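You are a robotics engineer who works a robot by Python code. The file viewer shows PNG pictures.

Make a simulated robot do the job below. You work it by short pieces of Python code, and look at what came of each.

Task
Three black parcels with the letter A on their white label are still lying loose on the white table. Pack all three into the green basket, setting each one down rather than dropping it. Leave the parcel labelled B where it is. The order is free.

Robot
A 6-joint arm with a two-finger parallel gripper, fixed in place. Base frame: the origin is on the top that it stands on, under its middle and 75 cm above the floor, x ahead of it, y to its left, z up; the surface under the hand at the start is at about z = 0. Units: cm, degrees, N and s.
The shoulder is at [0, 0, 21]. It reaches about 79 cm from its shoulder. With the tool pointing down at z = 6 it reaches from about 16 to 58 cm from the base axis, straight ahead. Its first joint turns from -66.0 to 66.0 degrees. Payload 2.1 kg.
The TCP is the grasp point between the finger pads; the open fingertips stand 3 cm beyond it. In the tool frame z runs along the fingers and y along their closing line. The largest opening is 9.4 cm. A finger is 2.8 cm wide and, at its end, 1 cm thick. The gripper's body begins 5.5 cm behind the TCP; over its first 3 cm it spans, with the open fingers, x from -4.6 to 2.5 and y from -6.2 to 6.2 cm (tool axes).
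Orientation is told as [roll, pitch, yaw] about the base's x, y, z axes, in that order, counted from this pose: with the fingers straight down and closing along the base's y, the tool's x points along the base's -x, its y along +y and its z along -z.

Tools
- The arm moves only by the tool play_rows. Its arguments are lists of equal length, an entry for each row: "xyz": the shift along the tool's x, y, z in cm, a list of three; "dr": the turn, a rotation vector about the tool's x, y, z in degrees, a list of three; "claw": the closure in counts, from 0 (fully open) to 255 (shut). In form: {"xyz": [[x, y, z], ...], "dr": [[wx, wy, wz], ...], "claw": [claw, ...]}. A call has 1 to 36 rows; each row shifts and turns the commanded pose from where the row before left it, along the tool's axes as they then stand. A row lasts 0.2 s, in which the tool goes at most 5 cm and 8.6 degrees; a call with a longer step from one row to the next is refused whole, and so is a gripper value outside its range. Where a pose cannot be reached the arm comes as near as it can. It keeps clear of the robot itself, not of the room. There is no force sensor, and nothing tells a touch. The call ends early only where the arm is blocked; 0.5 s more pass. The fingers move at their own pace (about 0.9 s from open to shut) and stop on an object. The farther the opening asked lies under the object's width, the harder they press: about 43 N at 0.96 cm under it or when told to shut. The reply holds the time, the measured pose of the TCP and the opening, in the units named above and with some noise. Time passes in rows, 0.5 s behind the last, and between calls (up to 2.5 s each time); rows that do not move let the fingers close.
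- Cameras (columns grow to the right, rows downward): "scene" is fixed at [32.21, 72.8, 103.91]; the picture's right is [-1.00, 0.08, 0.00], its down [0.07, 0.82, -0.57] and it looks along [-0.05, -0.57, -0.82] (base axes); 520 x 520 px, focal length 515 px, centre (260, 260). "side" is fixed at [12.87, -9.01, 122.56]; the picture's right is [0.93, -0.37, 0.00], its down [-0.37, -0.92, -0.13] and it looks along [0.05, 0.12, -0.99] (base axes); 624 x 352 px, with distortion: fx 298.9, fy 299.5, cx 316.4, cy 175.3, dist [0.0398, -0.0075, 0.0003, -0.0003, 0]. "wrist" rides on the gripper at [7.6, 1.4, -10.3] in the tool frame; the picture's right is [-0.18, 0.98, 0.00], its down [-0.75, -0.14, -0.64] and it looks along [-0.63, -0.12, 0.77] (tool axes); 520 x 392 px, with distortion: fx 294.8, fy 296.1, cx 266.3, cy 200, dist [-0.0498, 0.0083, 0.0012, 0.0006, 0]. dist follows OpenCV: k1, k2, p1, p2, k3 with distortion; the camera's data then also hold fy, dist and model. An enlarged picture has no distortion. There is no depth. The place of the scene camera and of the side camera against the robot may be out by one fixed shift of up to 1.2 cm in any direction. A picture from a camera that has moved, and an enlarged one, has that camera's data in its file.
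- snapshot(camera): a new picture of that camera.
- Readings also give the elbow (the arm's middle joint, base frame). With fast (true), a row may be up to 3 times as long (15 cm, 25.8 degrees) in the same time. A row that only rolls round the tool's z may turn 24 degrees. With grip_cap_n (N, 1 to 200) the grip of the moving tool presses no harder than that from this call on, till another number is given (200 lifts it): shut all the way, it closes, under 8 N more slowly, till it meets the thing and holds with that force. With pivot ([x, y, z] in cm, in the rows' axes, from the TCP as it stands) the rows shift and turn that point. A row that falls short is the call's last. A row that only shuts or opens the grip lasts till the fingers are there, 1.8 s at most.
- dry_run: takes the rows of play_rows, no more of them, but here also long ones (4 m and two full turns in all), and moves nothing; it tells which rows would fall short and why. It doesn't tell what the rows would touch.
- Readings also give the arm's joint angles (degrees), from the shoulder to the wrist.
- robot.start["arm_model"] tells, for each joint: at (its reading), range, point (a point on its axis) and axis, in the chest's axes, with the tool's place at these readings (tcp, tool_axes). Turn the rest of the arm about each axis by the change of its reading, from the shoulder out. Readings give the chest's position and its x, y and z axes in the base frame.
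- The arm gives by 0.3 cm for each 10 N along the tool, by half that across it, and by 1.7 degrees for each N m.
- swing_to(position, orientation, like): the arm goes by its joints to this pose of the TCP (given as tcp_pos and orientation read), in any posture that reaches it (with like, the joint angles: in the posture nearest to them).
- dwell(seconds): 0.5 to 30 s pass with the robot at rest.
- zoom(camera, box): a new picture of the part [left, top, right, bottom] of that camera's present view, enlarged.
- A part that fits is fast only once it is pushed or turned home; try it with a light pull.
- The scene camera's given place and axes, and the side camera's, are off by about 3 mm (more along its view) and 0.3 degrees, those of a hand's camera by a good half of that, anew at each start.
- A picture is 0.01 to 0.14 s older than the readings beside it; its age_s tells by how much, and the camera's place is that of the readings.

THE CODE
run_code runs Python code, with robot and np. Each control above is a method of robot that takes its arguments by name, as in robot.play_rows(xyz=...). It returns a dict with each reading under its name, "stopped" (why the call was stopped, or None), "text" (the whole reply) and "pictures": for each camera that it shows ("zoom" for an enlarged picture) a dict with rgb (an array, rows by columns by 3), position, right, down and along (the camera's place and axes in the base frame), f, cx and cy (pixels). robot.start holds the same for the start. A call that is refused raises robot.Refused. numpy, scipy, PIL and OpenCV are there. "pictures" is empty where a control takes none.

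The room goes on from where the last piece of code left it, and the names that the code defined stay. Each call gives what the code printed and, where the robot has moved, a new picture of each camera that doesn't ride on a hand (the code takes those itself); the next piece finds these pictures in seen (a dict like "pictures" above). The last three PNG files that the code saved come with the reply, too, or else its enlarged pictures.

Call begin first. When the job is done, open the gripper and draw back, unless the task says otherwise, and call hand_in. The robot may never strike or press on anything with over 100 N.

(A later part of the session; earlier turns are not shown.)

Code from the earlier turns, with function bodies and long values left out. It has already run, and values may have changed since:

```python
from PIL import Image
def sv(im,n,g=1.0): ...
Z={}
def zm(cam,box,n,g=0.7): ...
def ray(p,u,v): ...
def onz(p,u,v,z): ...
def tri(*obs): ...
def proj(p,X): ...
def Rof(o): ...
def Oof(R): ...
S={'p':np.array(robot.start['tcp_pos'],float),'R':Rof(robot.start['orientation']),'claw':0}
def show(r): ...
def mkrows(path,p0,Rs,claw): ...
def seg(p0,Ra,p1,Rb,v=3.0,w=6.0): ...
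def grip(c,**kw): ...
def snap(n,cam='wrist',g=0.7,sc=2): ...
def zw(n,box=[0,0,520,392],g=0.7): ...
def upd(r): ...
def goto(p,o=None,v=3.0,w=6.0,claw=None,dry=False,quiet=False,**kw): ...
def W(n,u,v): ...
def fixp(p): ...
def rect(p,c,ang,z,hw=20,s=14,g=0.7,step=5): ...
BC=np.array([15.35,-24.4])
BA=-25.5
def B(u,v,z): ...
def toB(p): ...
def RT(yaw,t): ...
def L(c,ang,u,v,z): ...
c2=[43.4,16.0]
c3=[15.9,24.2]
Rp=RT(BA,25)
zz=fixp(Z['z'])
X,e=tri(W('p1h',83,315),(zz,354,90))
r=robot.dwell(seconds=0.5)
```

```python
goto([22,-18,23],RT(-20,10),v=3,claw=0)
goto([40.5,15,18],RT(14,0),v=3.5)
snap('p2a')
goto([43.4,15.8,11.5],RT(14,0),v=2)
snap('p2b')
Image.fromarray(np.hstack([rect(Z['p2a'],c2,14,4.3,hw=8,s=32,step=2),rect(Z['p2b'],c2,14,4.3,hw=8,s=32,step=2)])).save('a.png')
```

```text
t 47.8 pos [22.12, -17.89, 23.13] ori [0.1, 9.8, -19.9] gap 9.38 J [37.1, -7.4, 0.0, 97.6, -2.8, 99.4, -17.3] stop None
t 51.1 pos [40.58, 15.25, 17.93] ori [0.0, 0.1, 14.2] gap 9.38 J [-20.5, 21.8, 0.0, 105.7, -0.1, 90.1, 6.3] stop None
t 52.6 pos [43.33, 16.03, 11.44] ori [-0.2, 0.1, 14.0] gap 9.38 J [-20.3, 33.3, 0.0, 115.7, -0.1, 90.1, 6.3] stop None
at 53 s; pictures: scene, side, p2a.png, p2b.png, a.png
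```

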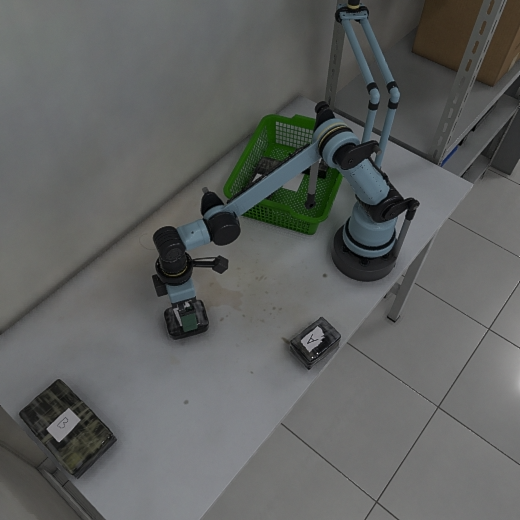

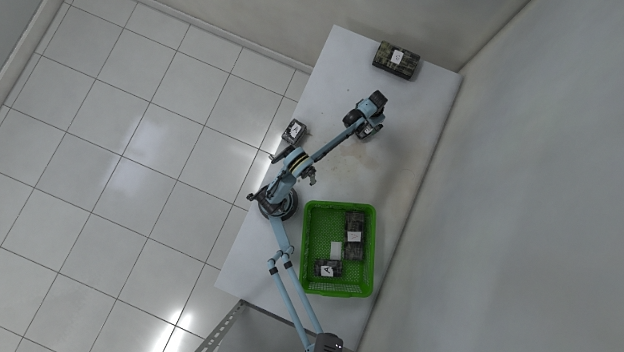

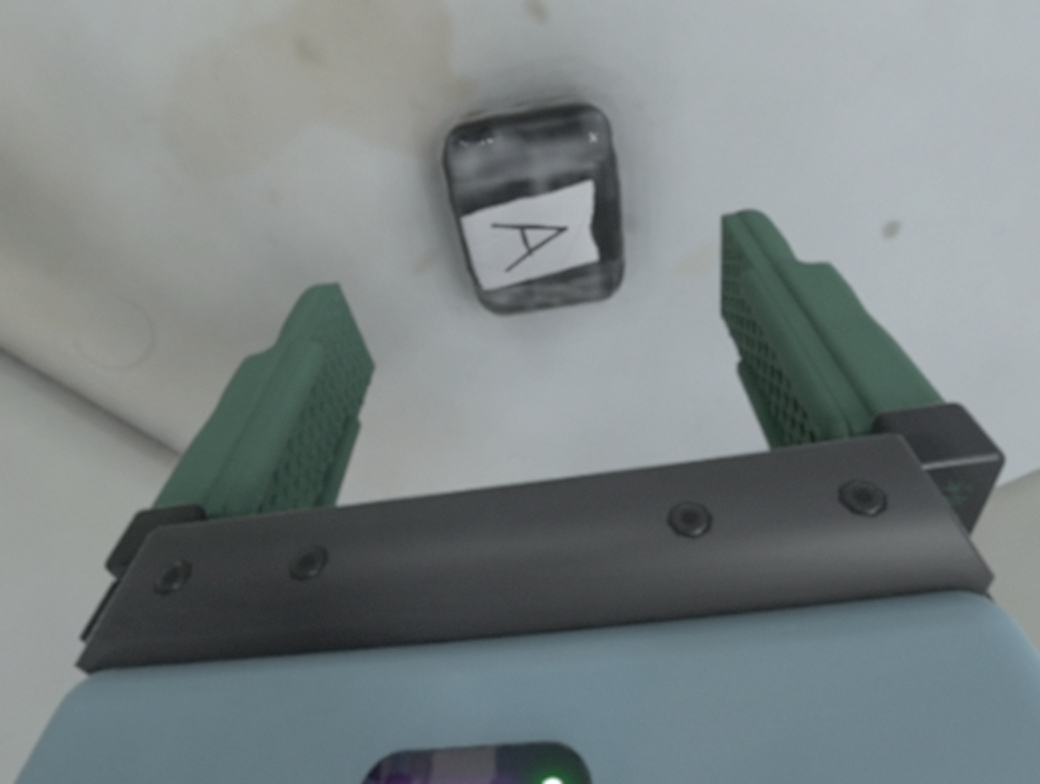

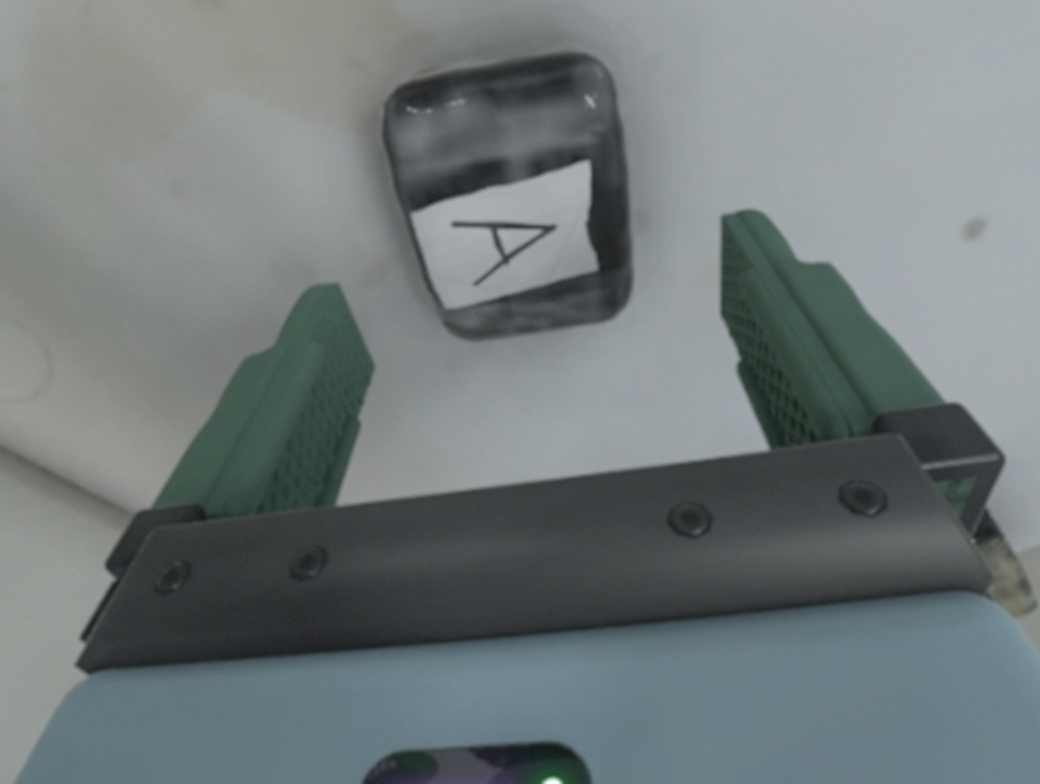

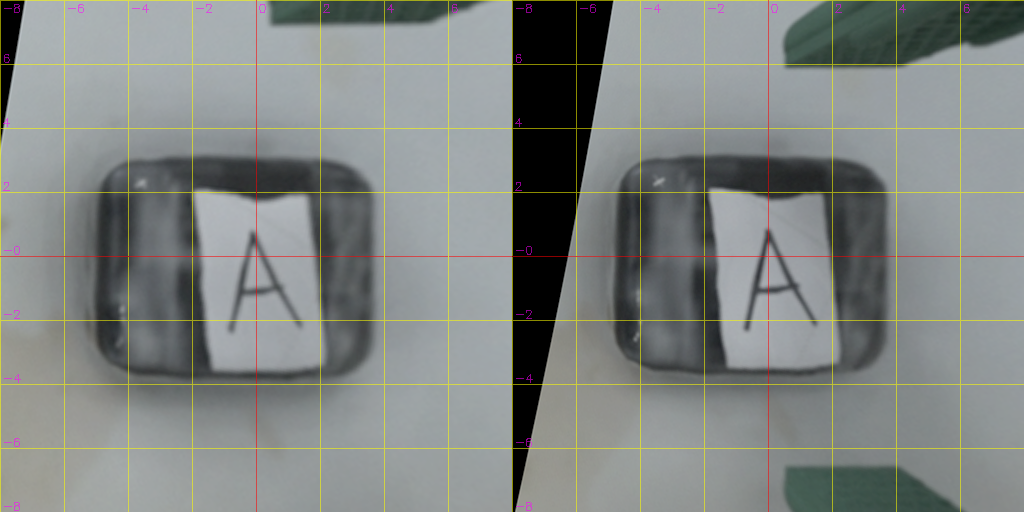

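```python
g2=L(c2,14,-0.1,-0.3,4.3);R2=RT(14,0)
goto(g2+[0,0,4.5],R2,v=1.5)
goto(g2,R2,v=1)
snap('p2c')
r=grip(255,grip_cap_n=25)
r=robot.dwell(seconds=0.5);upd(r);show(r)
zg2=S['mp'][2]
snap('p2d')
goto(g2+[0,0,5],R2,v=1.2)
snap('p2e');
```

```text
t 53.4 pos [43.33, 15.94, 8.65] ori [-0.2, 0.0, 14.0] gap 9.38 J [-20.2, 36.2, 0.0, 121.0, -0.1, 90.0, 6.2] stop None
t 55.3 pos [43.45, 15.87, 4.36] ori [-0.2, 0.0, 14.0] gap 9.38 J [-20.0, 41.9, 0.0, 128.7, -0.1, 90.0, 6.0] stop None
t 56.8 pos [43.36, 15.78, 4.36] ori [-0.2, 0.0, 14.0] gap 7.58 J [-20.0, 41.9, 0.0, 128.7, -0.1, 90.0, 6.0] stop None
t 57.3 pos [43.36, 15.78, 4.36] ori [-0.2, 0.0, 14.0] gap 7.58 J [-20.0, 41.9, 0.0, 128.7, -0.1, 90.0, 6.0] stop None
t 59.0 pos [43.42, 15.77, 9.34] ori [-0.2, 0.0, 14.0] gap 7.58 J [-20.0, 35.4, 0.0, 119.8, -0.1, 90.0, 6.0] stop None
at 59 s; pictures: scene, side, p2c.png, p2d.png, p2e.png
```

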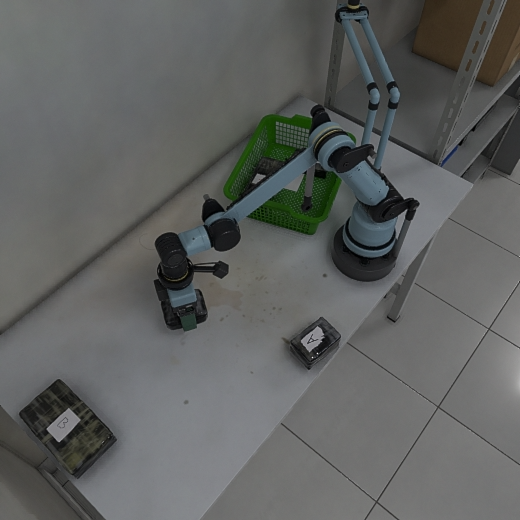

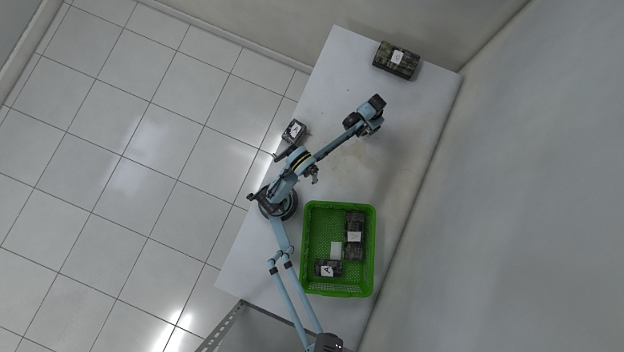

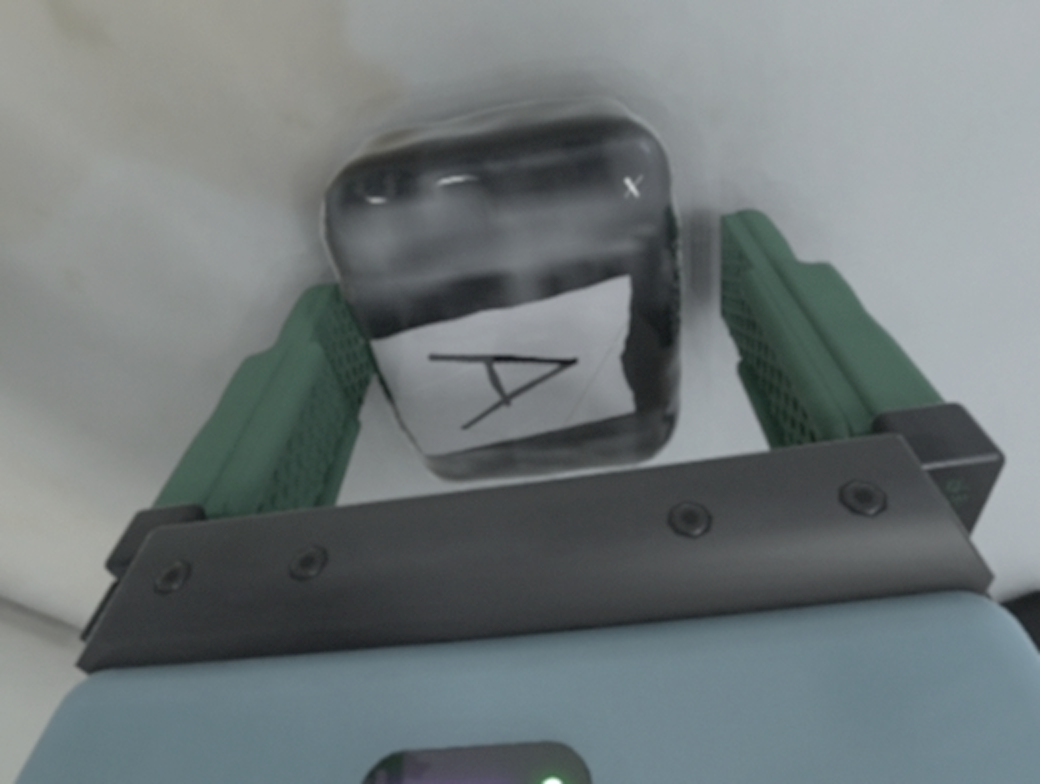

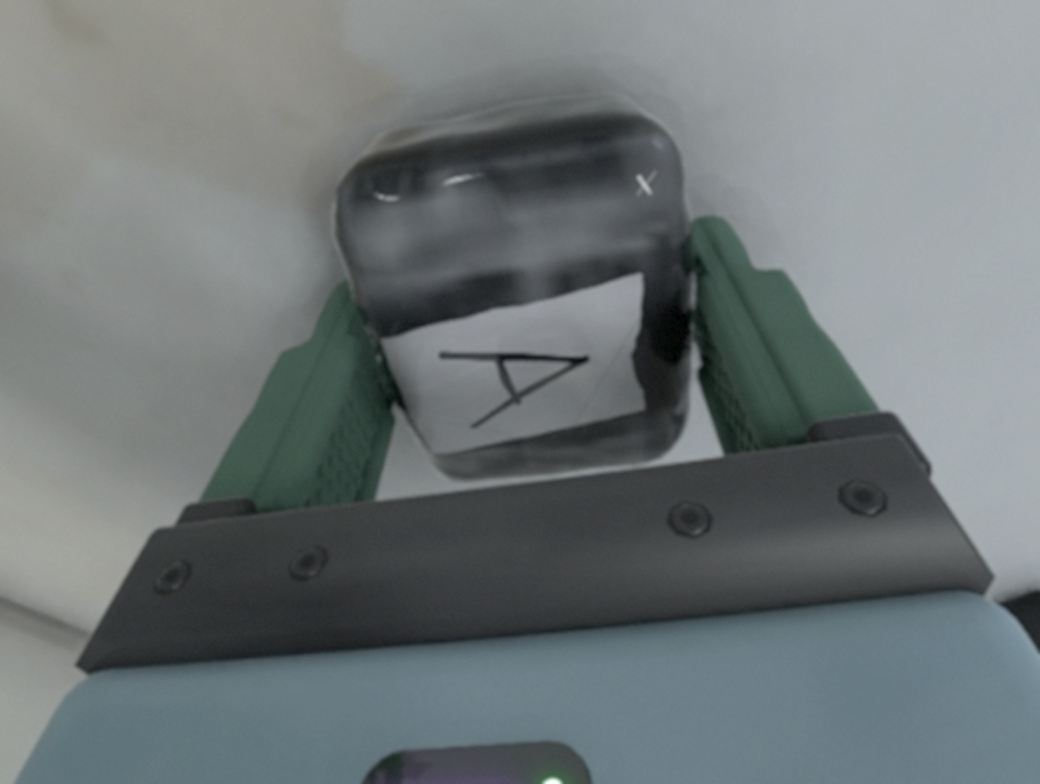

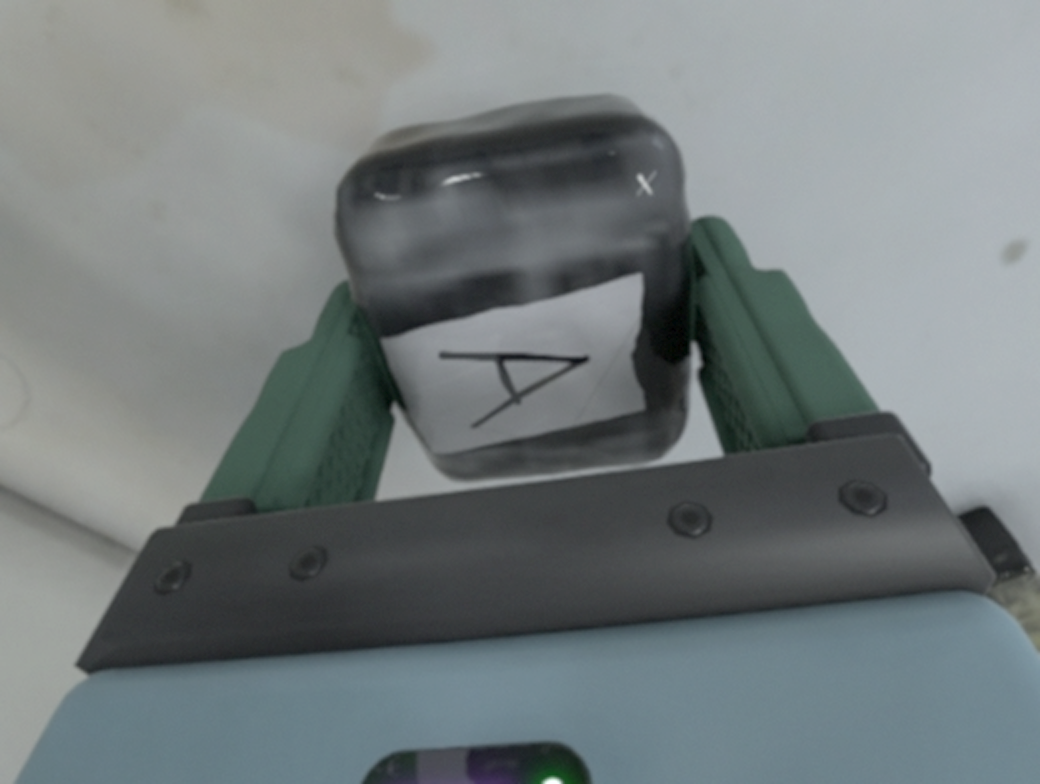

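```python
goto([41,13,19],R2,v=2.5)
goto([26,-10,20],RT(-12,0),v=3)
Rq=RT(BA,0)
goto(B(-3.3,0.1,19),Rq,v=2.5)
goto(B(-3.3,0.1,9.5),Rq,v=1.5);print(toB(S['mp']))
snap('p2f');zm('scene',[245,120,345,220],'z')
Image.fromarray(np.hstack([rect(Z['p1l'],BC,BA,3.7,hw=16,s=18,step=2),rect(Z['p2f'],BC,BA,3.7,hw=16,s=18,step=2)])).save('a.png')
```

```text
t 60.8 pos [41.09, 13.21, 18.87] ori [-0.2, 0.0, 14.0] gap 7.58 J [-17.9, 20.9, 0.0, 103.5, -0.1, 90.0, 3.9] stop None
t 63.6 pos [26.03, -9.94, 19.94] ori [0.2, -0.1, -11.9] gap 7.58 J [21.2, -14.9, 0.0, 102.9, 0.2, 89.9, -9.2] stop None
t 66.0 pos [12.38, -22.97, 19.02] ori [0.1, 0.3, -25.8] gap 7.58 J [61.6, -18.9, 0.0, 103.9, 0.0, 90.2, -35.9] stop None
t 68.2 pos [12.39, -22.93, 9.61] ori [0.0, 0.3, -25.7] gap 7.58 J [61.7, -5.5, 0.0, 132.2, -0.1, 90.2, -36.1] stop None
[-3.3   0.05  9.61]
z (520, 520, 3) {'position': array([ 32.21,  72.8 , 103.91]), 'right': array([-0.9966,  0.0829,  0.    ]), 'down': array([ 0.068 ,  0.8171, -0.5724]), 'along': array([-0.0475, -0.5705, -0.82  ]), 'f': 2678.4, 'cx': 78.0, 'cy': 728.0, 'age_s': 0.091}
at 68 s; pictures: scene, side, p2f.png, z.png, a.png
```

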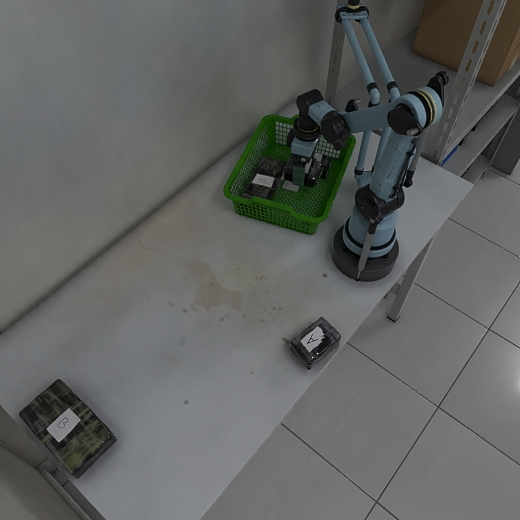

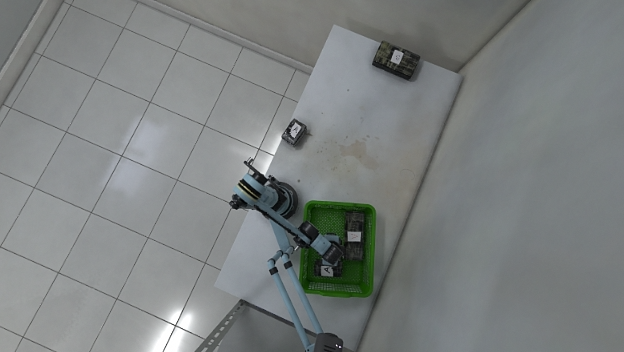

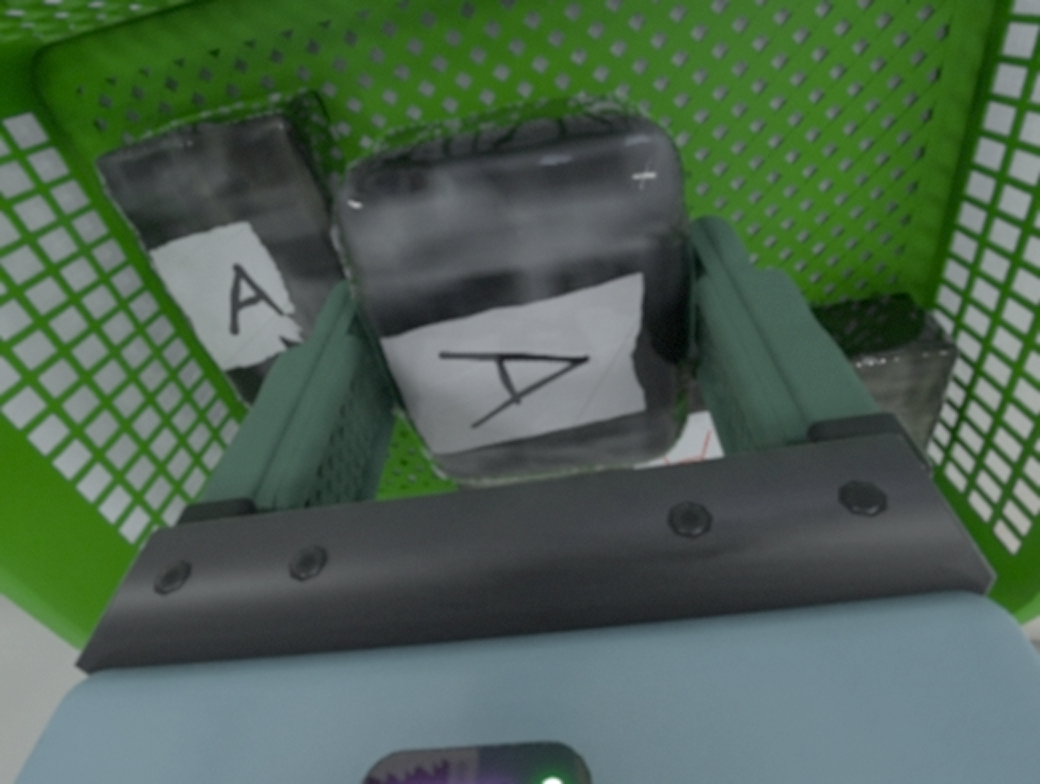

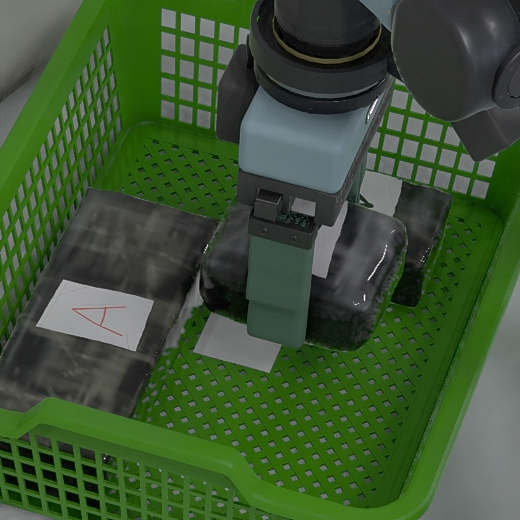

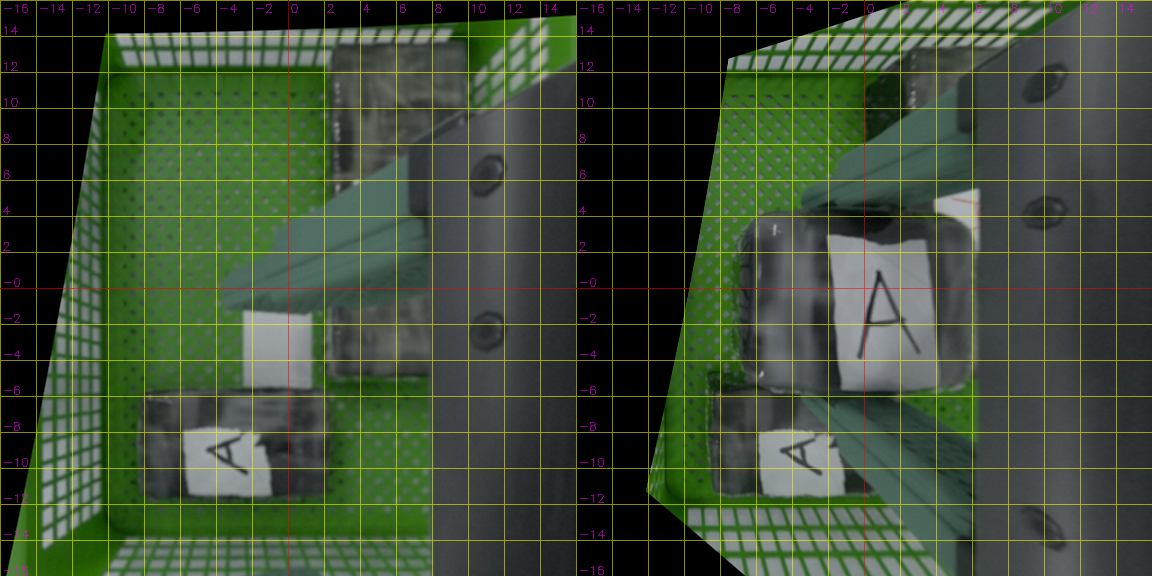

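```python
goto(B(-3.3,0.1,6.8),Rq,v=0.7);print(toB(S['mp']))
goto(B(-3.3,0.1,5.3),Rq,v=0.5);print(toB(S['mp']))
snap('p2g')
goto(B(-3.3,0.1,4.6),Rq,v=0.25);print(toB(S['mp']))
snap('p2h');zm('scene',[245,120,345,220],'z');
```

```text
t 69.9 pos [12.34, -22.88, 6.9] ori [0.0, 0.3, -25.7] gap 7.58 J [61.7, 0.8, 0.0, 141.1, -0.1, 90.2, -36.0] stop None
[-3.37  0.08  6.9 ]
t 71.1 pos [12.58, -22.85, 5.45] ori [0.0, 0.3, -25.7] gap 7.58 J [61.3, 5.3, 0.0, 146.6, -0.1, 90.2, -35.6] stop None
[-3.17  0.21  5.45]
t 72.3 pos [12.49, -22.89, 4.8] ori [0.0, 0.2, -25.7] gap 7.58 J [61.1, 7.6, 0.0, 149.2, -0.1, 90.1, -35.5] stop None
[-3.23  0.13  4.8 ]
z (520, 520, 3) {'position': array([ 32.21,  72.8 , 103.91]), 'right': array([-0.9966,  0.0829,  0.    ]), 'down': array([ 0.068 ,  0.8171, -0.5724]), 'along': array([-0.0475, -0.5705, -0.82  ]), 'f': 2678.4, 'cx': 78.0, 'cy': 728.0, 'age_s': 0.062}
at 72 s; pictures: scene, side, p2g.png, p2h.png, z.png
```

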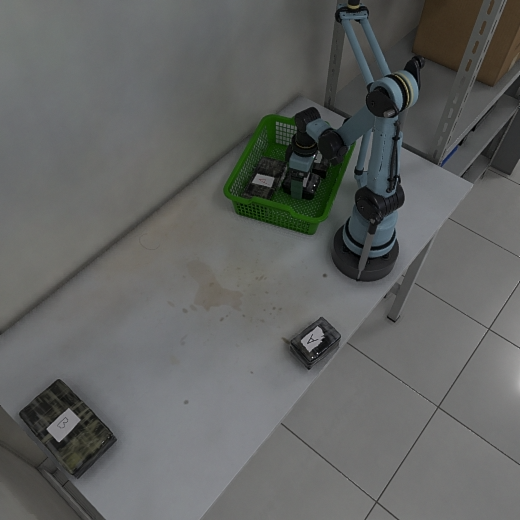

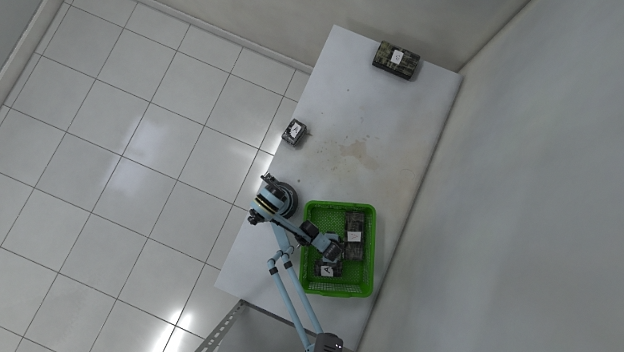

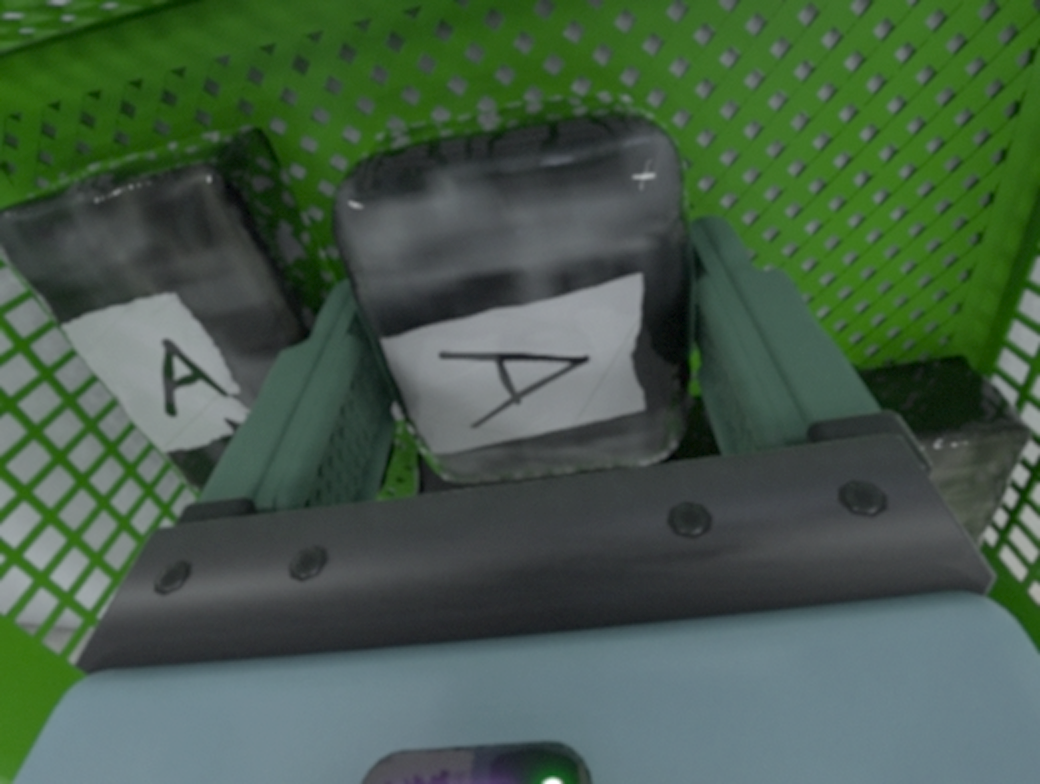

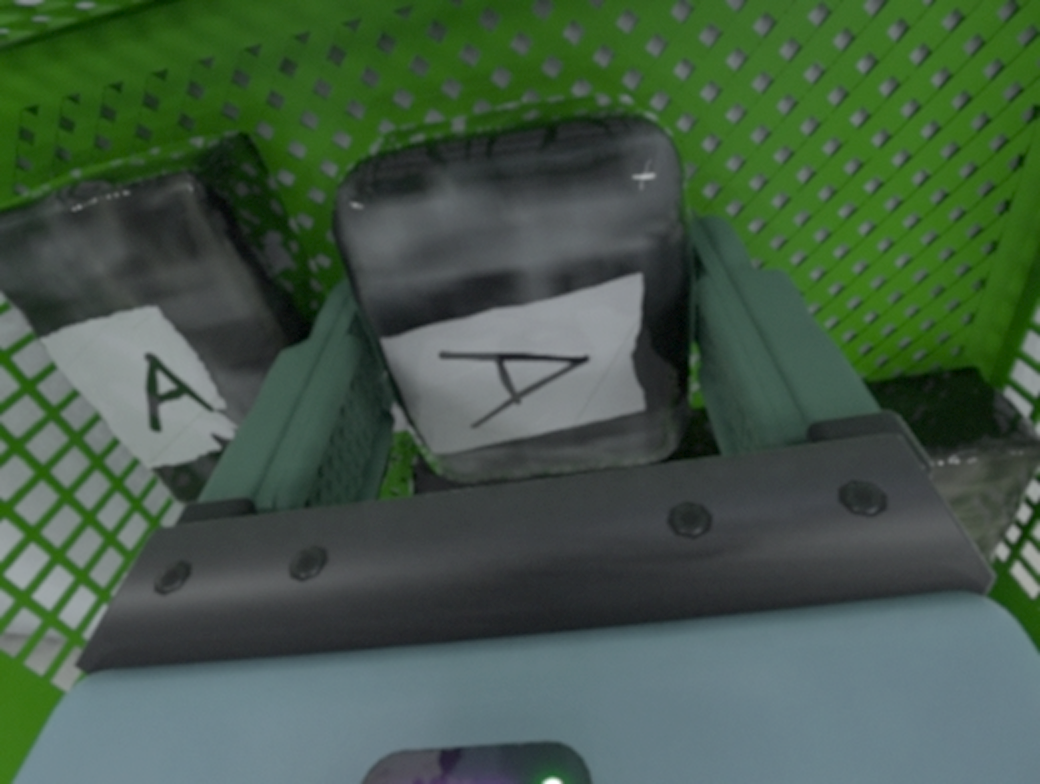

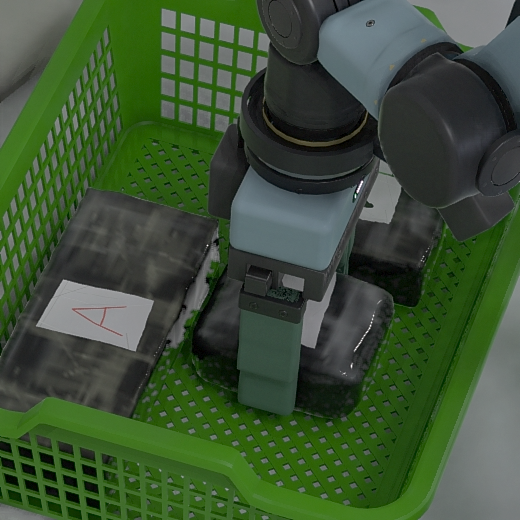

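```python
z0=S['mp'][2]
goto(B(-3.3,0.1,4.38),Rq,v=0.25);print(toB(S['mp']))
r=robot.dwell(seconds=0.5);upd(r);show(r)
if z0-S['mp'][2]<0.12:
    goto(B(-3.3,0.1,4.6),Rq,v=0.25)
    grip(31)
    r=robot.dwell(seconds=0.5);upd(r);show(r)
snap('p2i');
```

```text
t 72.8 pos [12.51, -22.94, 4.55] ori [0.0, 0.3, -25.6] gap 7.63 J [61.2, 8.1, 0.0, 149.6, -0.3, 90.3, -35.6] stop None
[-3.19  0.1   4.55]
t 73.3 pos [12.51, -22.94, 4.54] ori [-0.1, 0.3, -25.6] gap 7.6 J [61.2, 8.1, 0.0, 149.6, -0.3, 90.3, -35.6] stop None
at 73 s; pictures: scene, side, p2i.png
```

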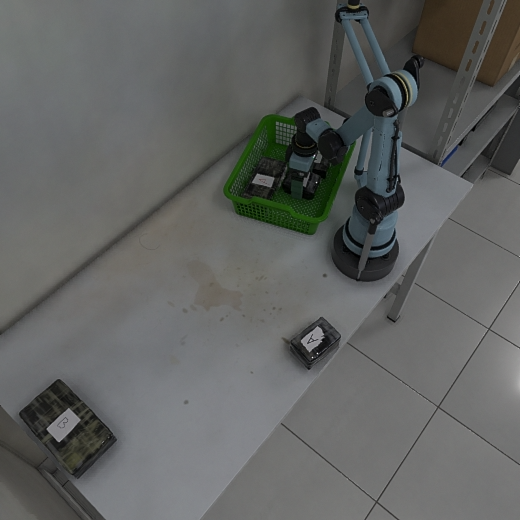

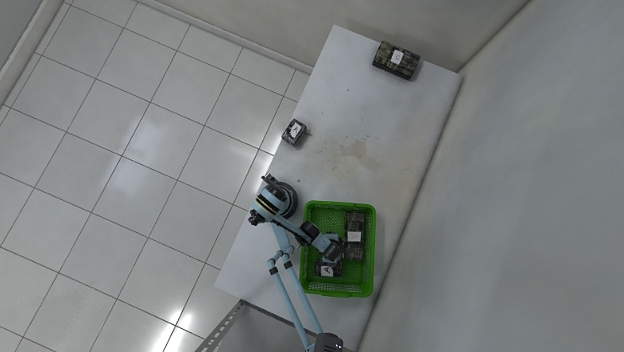

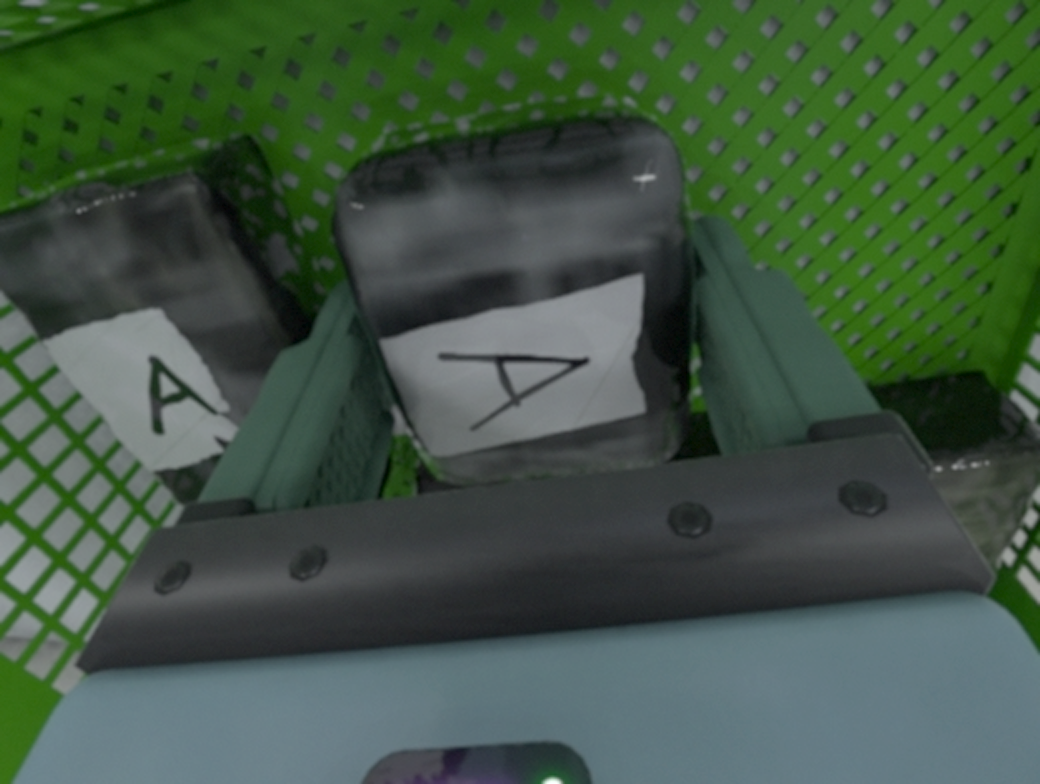

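```python
grip(31)
r=robot.dwell(seconds=0.5);upd(r);show(r)
snap('p2j')
if r['finger_gap']>8.0:
    goto(B(-3.3,0.1,9.5),Rq,v=0.9)
    snap('p2k')
    goto(B(-3.5,8,19),Rq,v=2) if False else goto(B(-3.3,0.1,16),Rq,v=2)
    goto(B(-3.5,8.8,19),Rq,v=2)
    snap('p2l');zm('scene',[210,100,370,260],'z')
```

```text
t 74.5 pos [12.39, -22.96, 4.45] ori [0.2, -0.1, -25.6] gap 8.2 J [61.6, 8.3, 0.0, 150.0, 0.1, 90.0, -36.0] stop None
t 75.0 pos [12.39, -22.96, 4.45] ori [0.2, -0.1, -25.6] gap 8.2 J [61.6, 8.2, 0.0, 150.0, 0.1, 90.0, -36.0] stop None
t 77.0 pos [12.63, -22.74, 9.73] ori [0.2, -0.1, -25.6] gap 8.2 J [61.2, -6.2, 0.0, 131.6, 0.1, 90.0, -35.6] stop None
t 78.7 pos [12.3, -22.68, 16.01] ori [0.2, -0.1, -25.6] gap 8.2 J [61.6, -17.2, 0.0, 111.6, 0.1, 90.0, -36.0] stop None
t 80.4 pos [15.99, -14.84, 19.04] ori [0.1, -0.1, -25.6] gap 8.2 J [42.7, -31.2, 0.0, 98.7, 0.1, 90.0, -17.1] stop None
z (520, 520, 3) {'position': array([ 32.21,  72.8 , 103.91]), 'right': array([-0.9966,  0.0829,  0.    ]), 'down': array([ 0.068 ,  0.8171, -0.5724]), 'along': array([-0.0475, -0.5705, -0.82  ]), 'f': 1674.0, 'cx': 162.5, 'cy': 520.0, 'age_s': 0.104}
at 80 s; pictures: scene, side, p2k.png, p2l.png, z.png
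```

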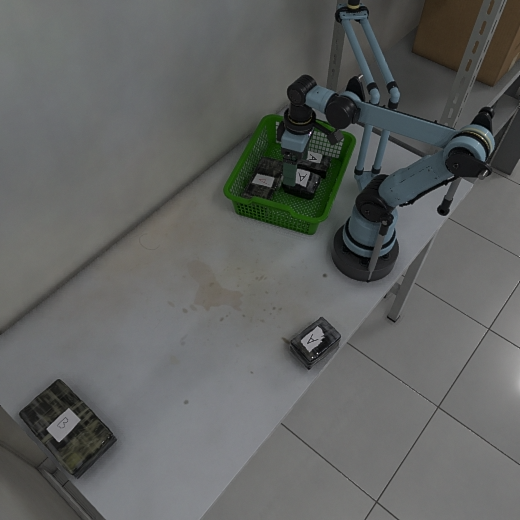

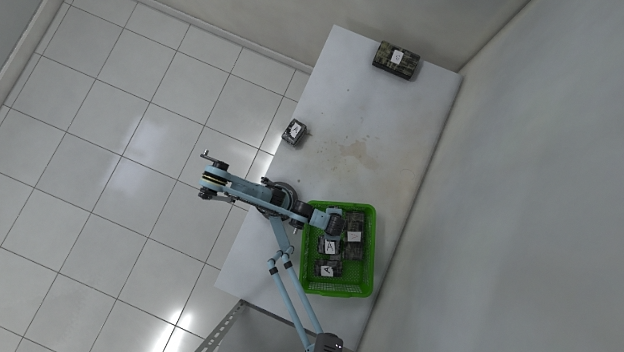

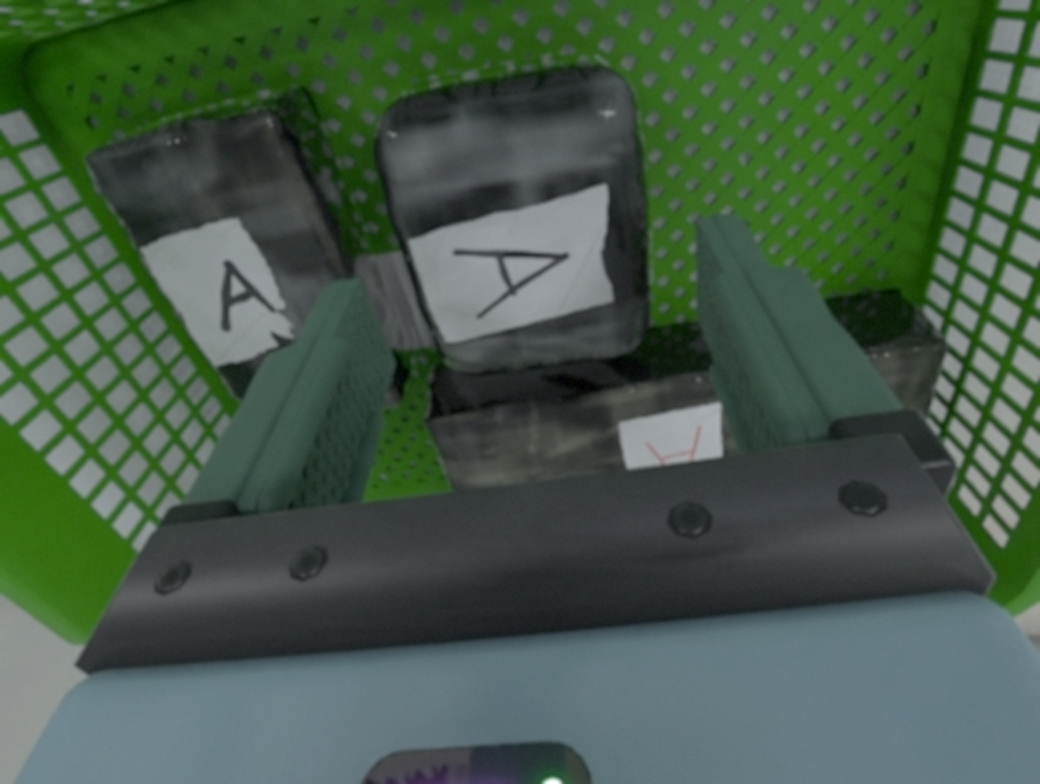

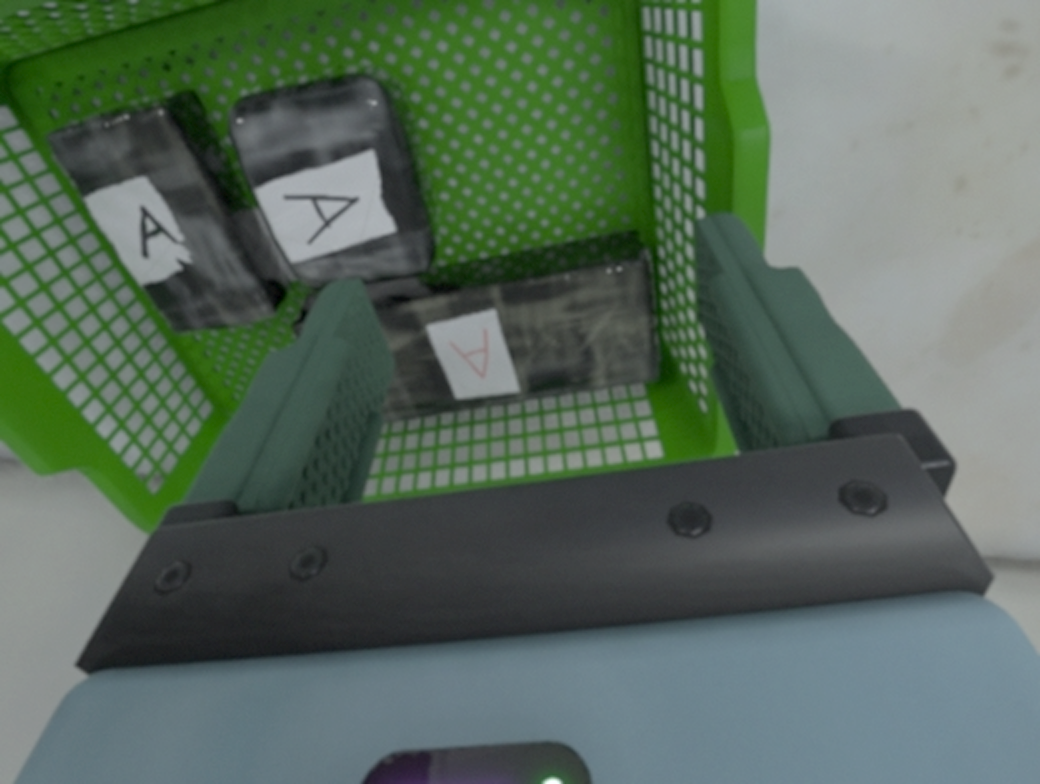

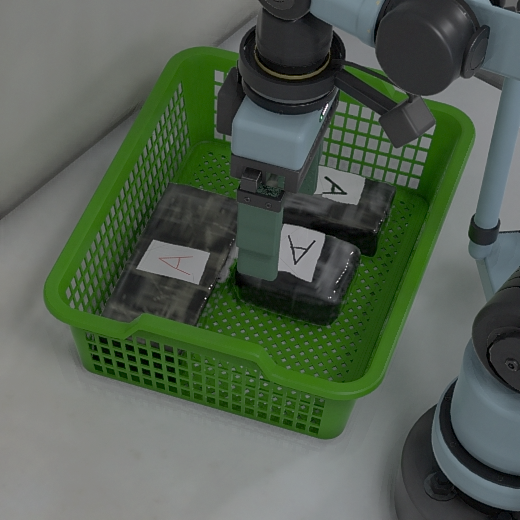

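```python
Image.fromarray(np.hstack([rect(Z['p2l'],BC,BA,0.4,hw=17,s=17,step=2),rect(Z['p2l'],BC,BA,4.6,hw=17,s=17,step=2)])).save('b.png')
goto([26,0,21],RT(0,0),v=3,claw=0)
goto([16.5,22.5,19],RT(35,0),v=3)
snap('p3a')
goto([15.9,24.2,12.5],RT(35,0),v=2)
snap('p3b')
Image.fromarray(np.hstack([rect(Z['p3a'],c3,35,5.5,hw=8,s=32,step=2),rect(Z['p3b'],c3,35,5.5,hw=8,s=32,step=2)])).save('a.png')
Image.open('b.png').save('c.png')
```

```text
t 82.7 pos [26.16, 0.2, 21.02] ori [-0.3, 0.3, 0.0] gap 9.42 J [-0.5, -19.8, 0.0, 99.1, -0.2, 90.2, 0.6] stop None
t 85.3 pos [16.33, 22.46, 19.06] ori [0.1, 0.1, 35.1] gap 9.42 J [-53.7, -14.3, 0.0, 105.4, 0.2, 90.0, 18.6] stop None
t 86.8 pos [15.95, 24.37, 12.62] ori [0.2, 0.1, 35.1] gap 9.42 J [-56.5, -4.2, 0.0, 123.3, 0.2, 90.0, 21.4] stop None
at 87 s; pictures: scene, side, p3b.png, a.png, c.png
```

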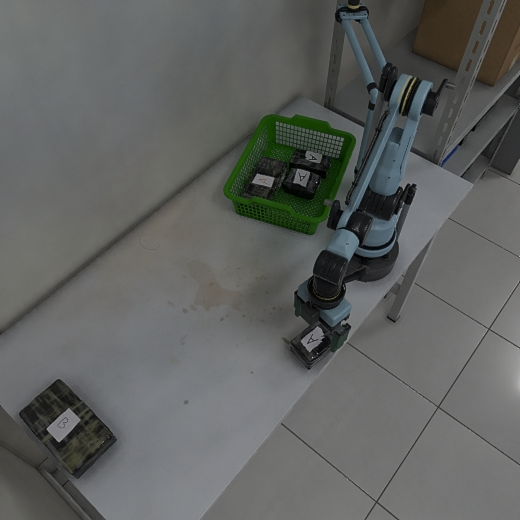

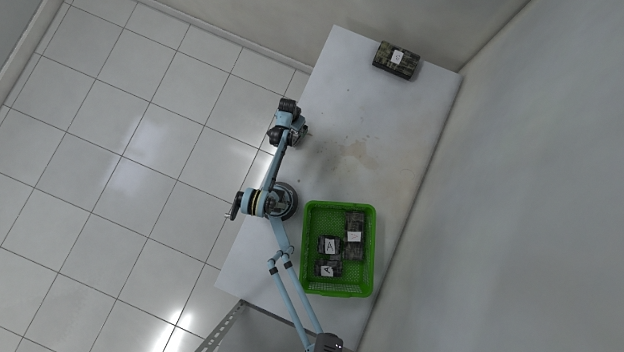

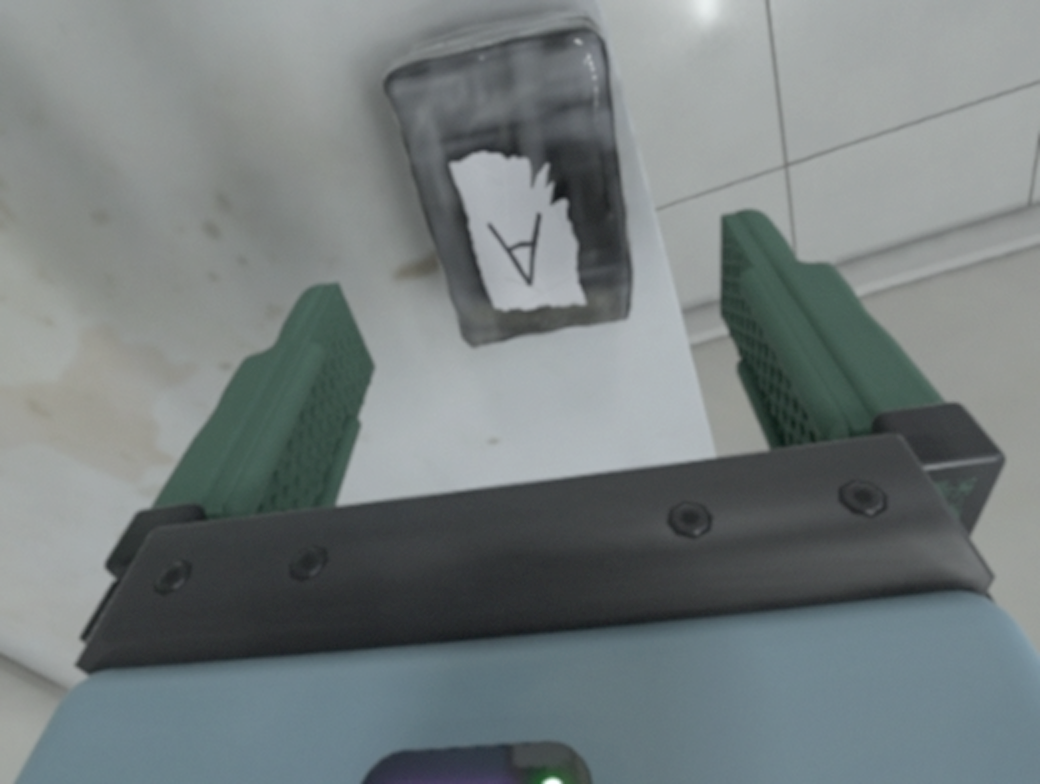

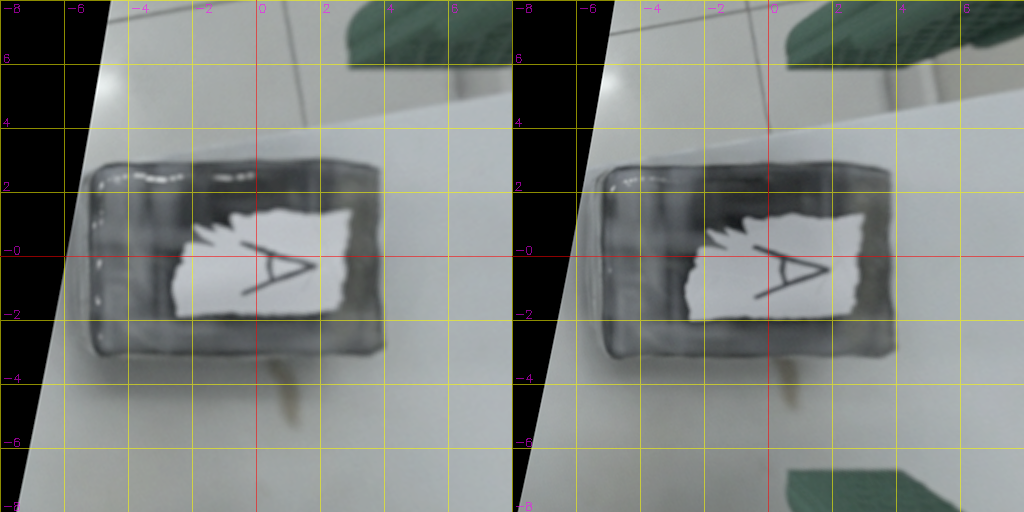

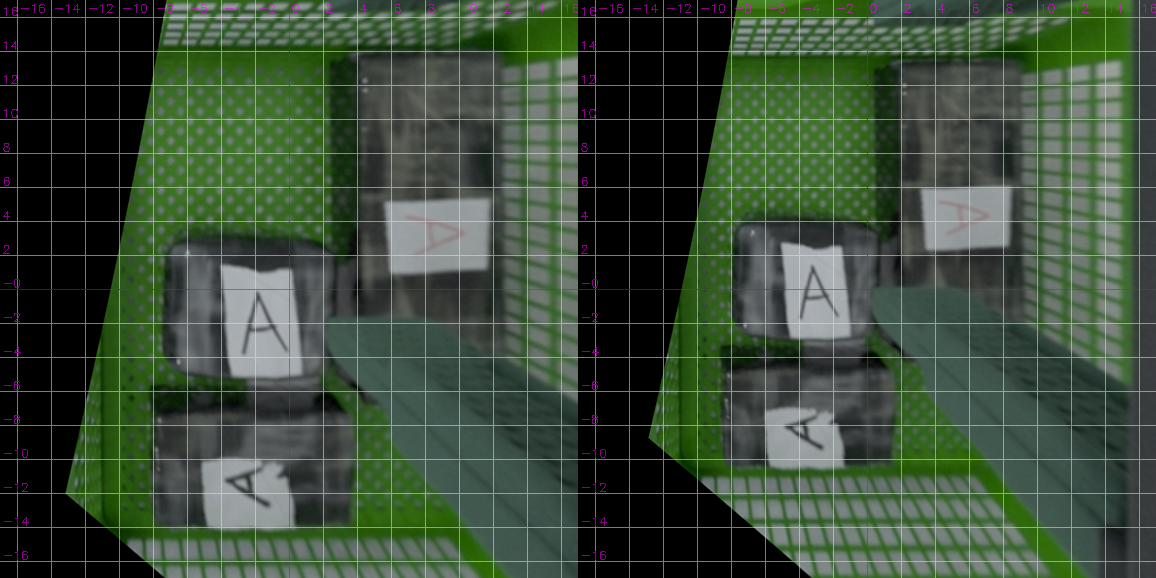

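```python
g3=L(c3,35,-0.4,-0.15,5.4);R3=RT(35.2,0)
goto(g3+[0,0,4.5],R3,v=1.2)
goto(g3,R3,v=1)
snap('p3c')
r=grip(255,grip_cap_n=25)
r=robot.dwell(seconds=0.5);upd(r);show(r)
zg3=S['mp'][2]
snap('p3d')
goto(g3+[0,0,4],R3,v=1.0)
snap('p3e');
```

```text
t 88.1 pos [15.7, 24.03, 9.98] ori [0.2, 0.0, 35.1] gap 9.42 J [-56.5, -0.7, 0.0, 131.1, 0.2, 90.0, 21.4] stop None
t 90.0 pos [15.77, 23.99, 5.33] ori [0.2, 0.0, 35.1] gap 9.42 J [-56.6, 10.6, 0.0, 145.8, 0.2, 90.0, 21.5] stop None
t 91.9 pos [15.66, 23.95, 5.41] ori [0.2, 0.0, 35.1] gap 6.73 J [-56.7, 10.1, 0.0, 145.3, 0.2, 90.0, 21.6] stop None
t 92.4 pos [15.66, 23.95, 5.41] ori [0.2, 0.0, 35.1] gap 6.73 J [-56.7, 10.1, 0.0, 145.3, 0.2, 90.0, 21.6] stop None
t 94.0 pos [15.82, 24.04, 9.56] ori [0.2, 0.0, 35.1] gap 6.73 J [-56.6, 0.5, 0.0, 132.2, 0.2, 90.0, 21.5] stop None
at 94 s; pictures: scene, side, p3c.png, p3d.png, p3e.png
```

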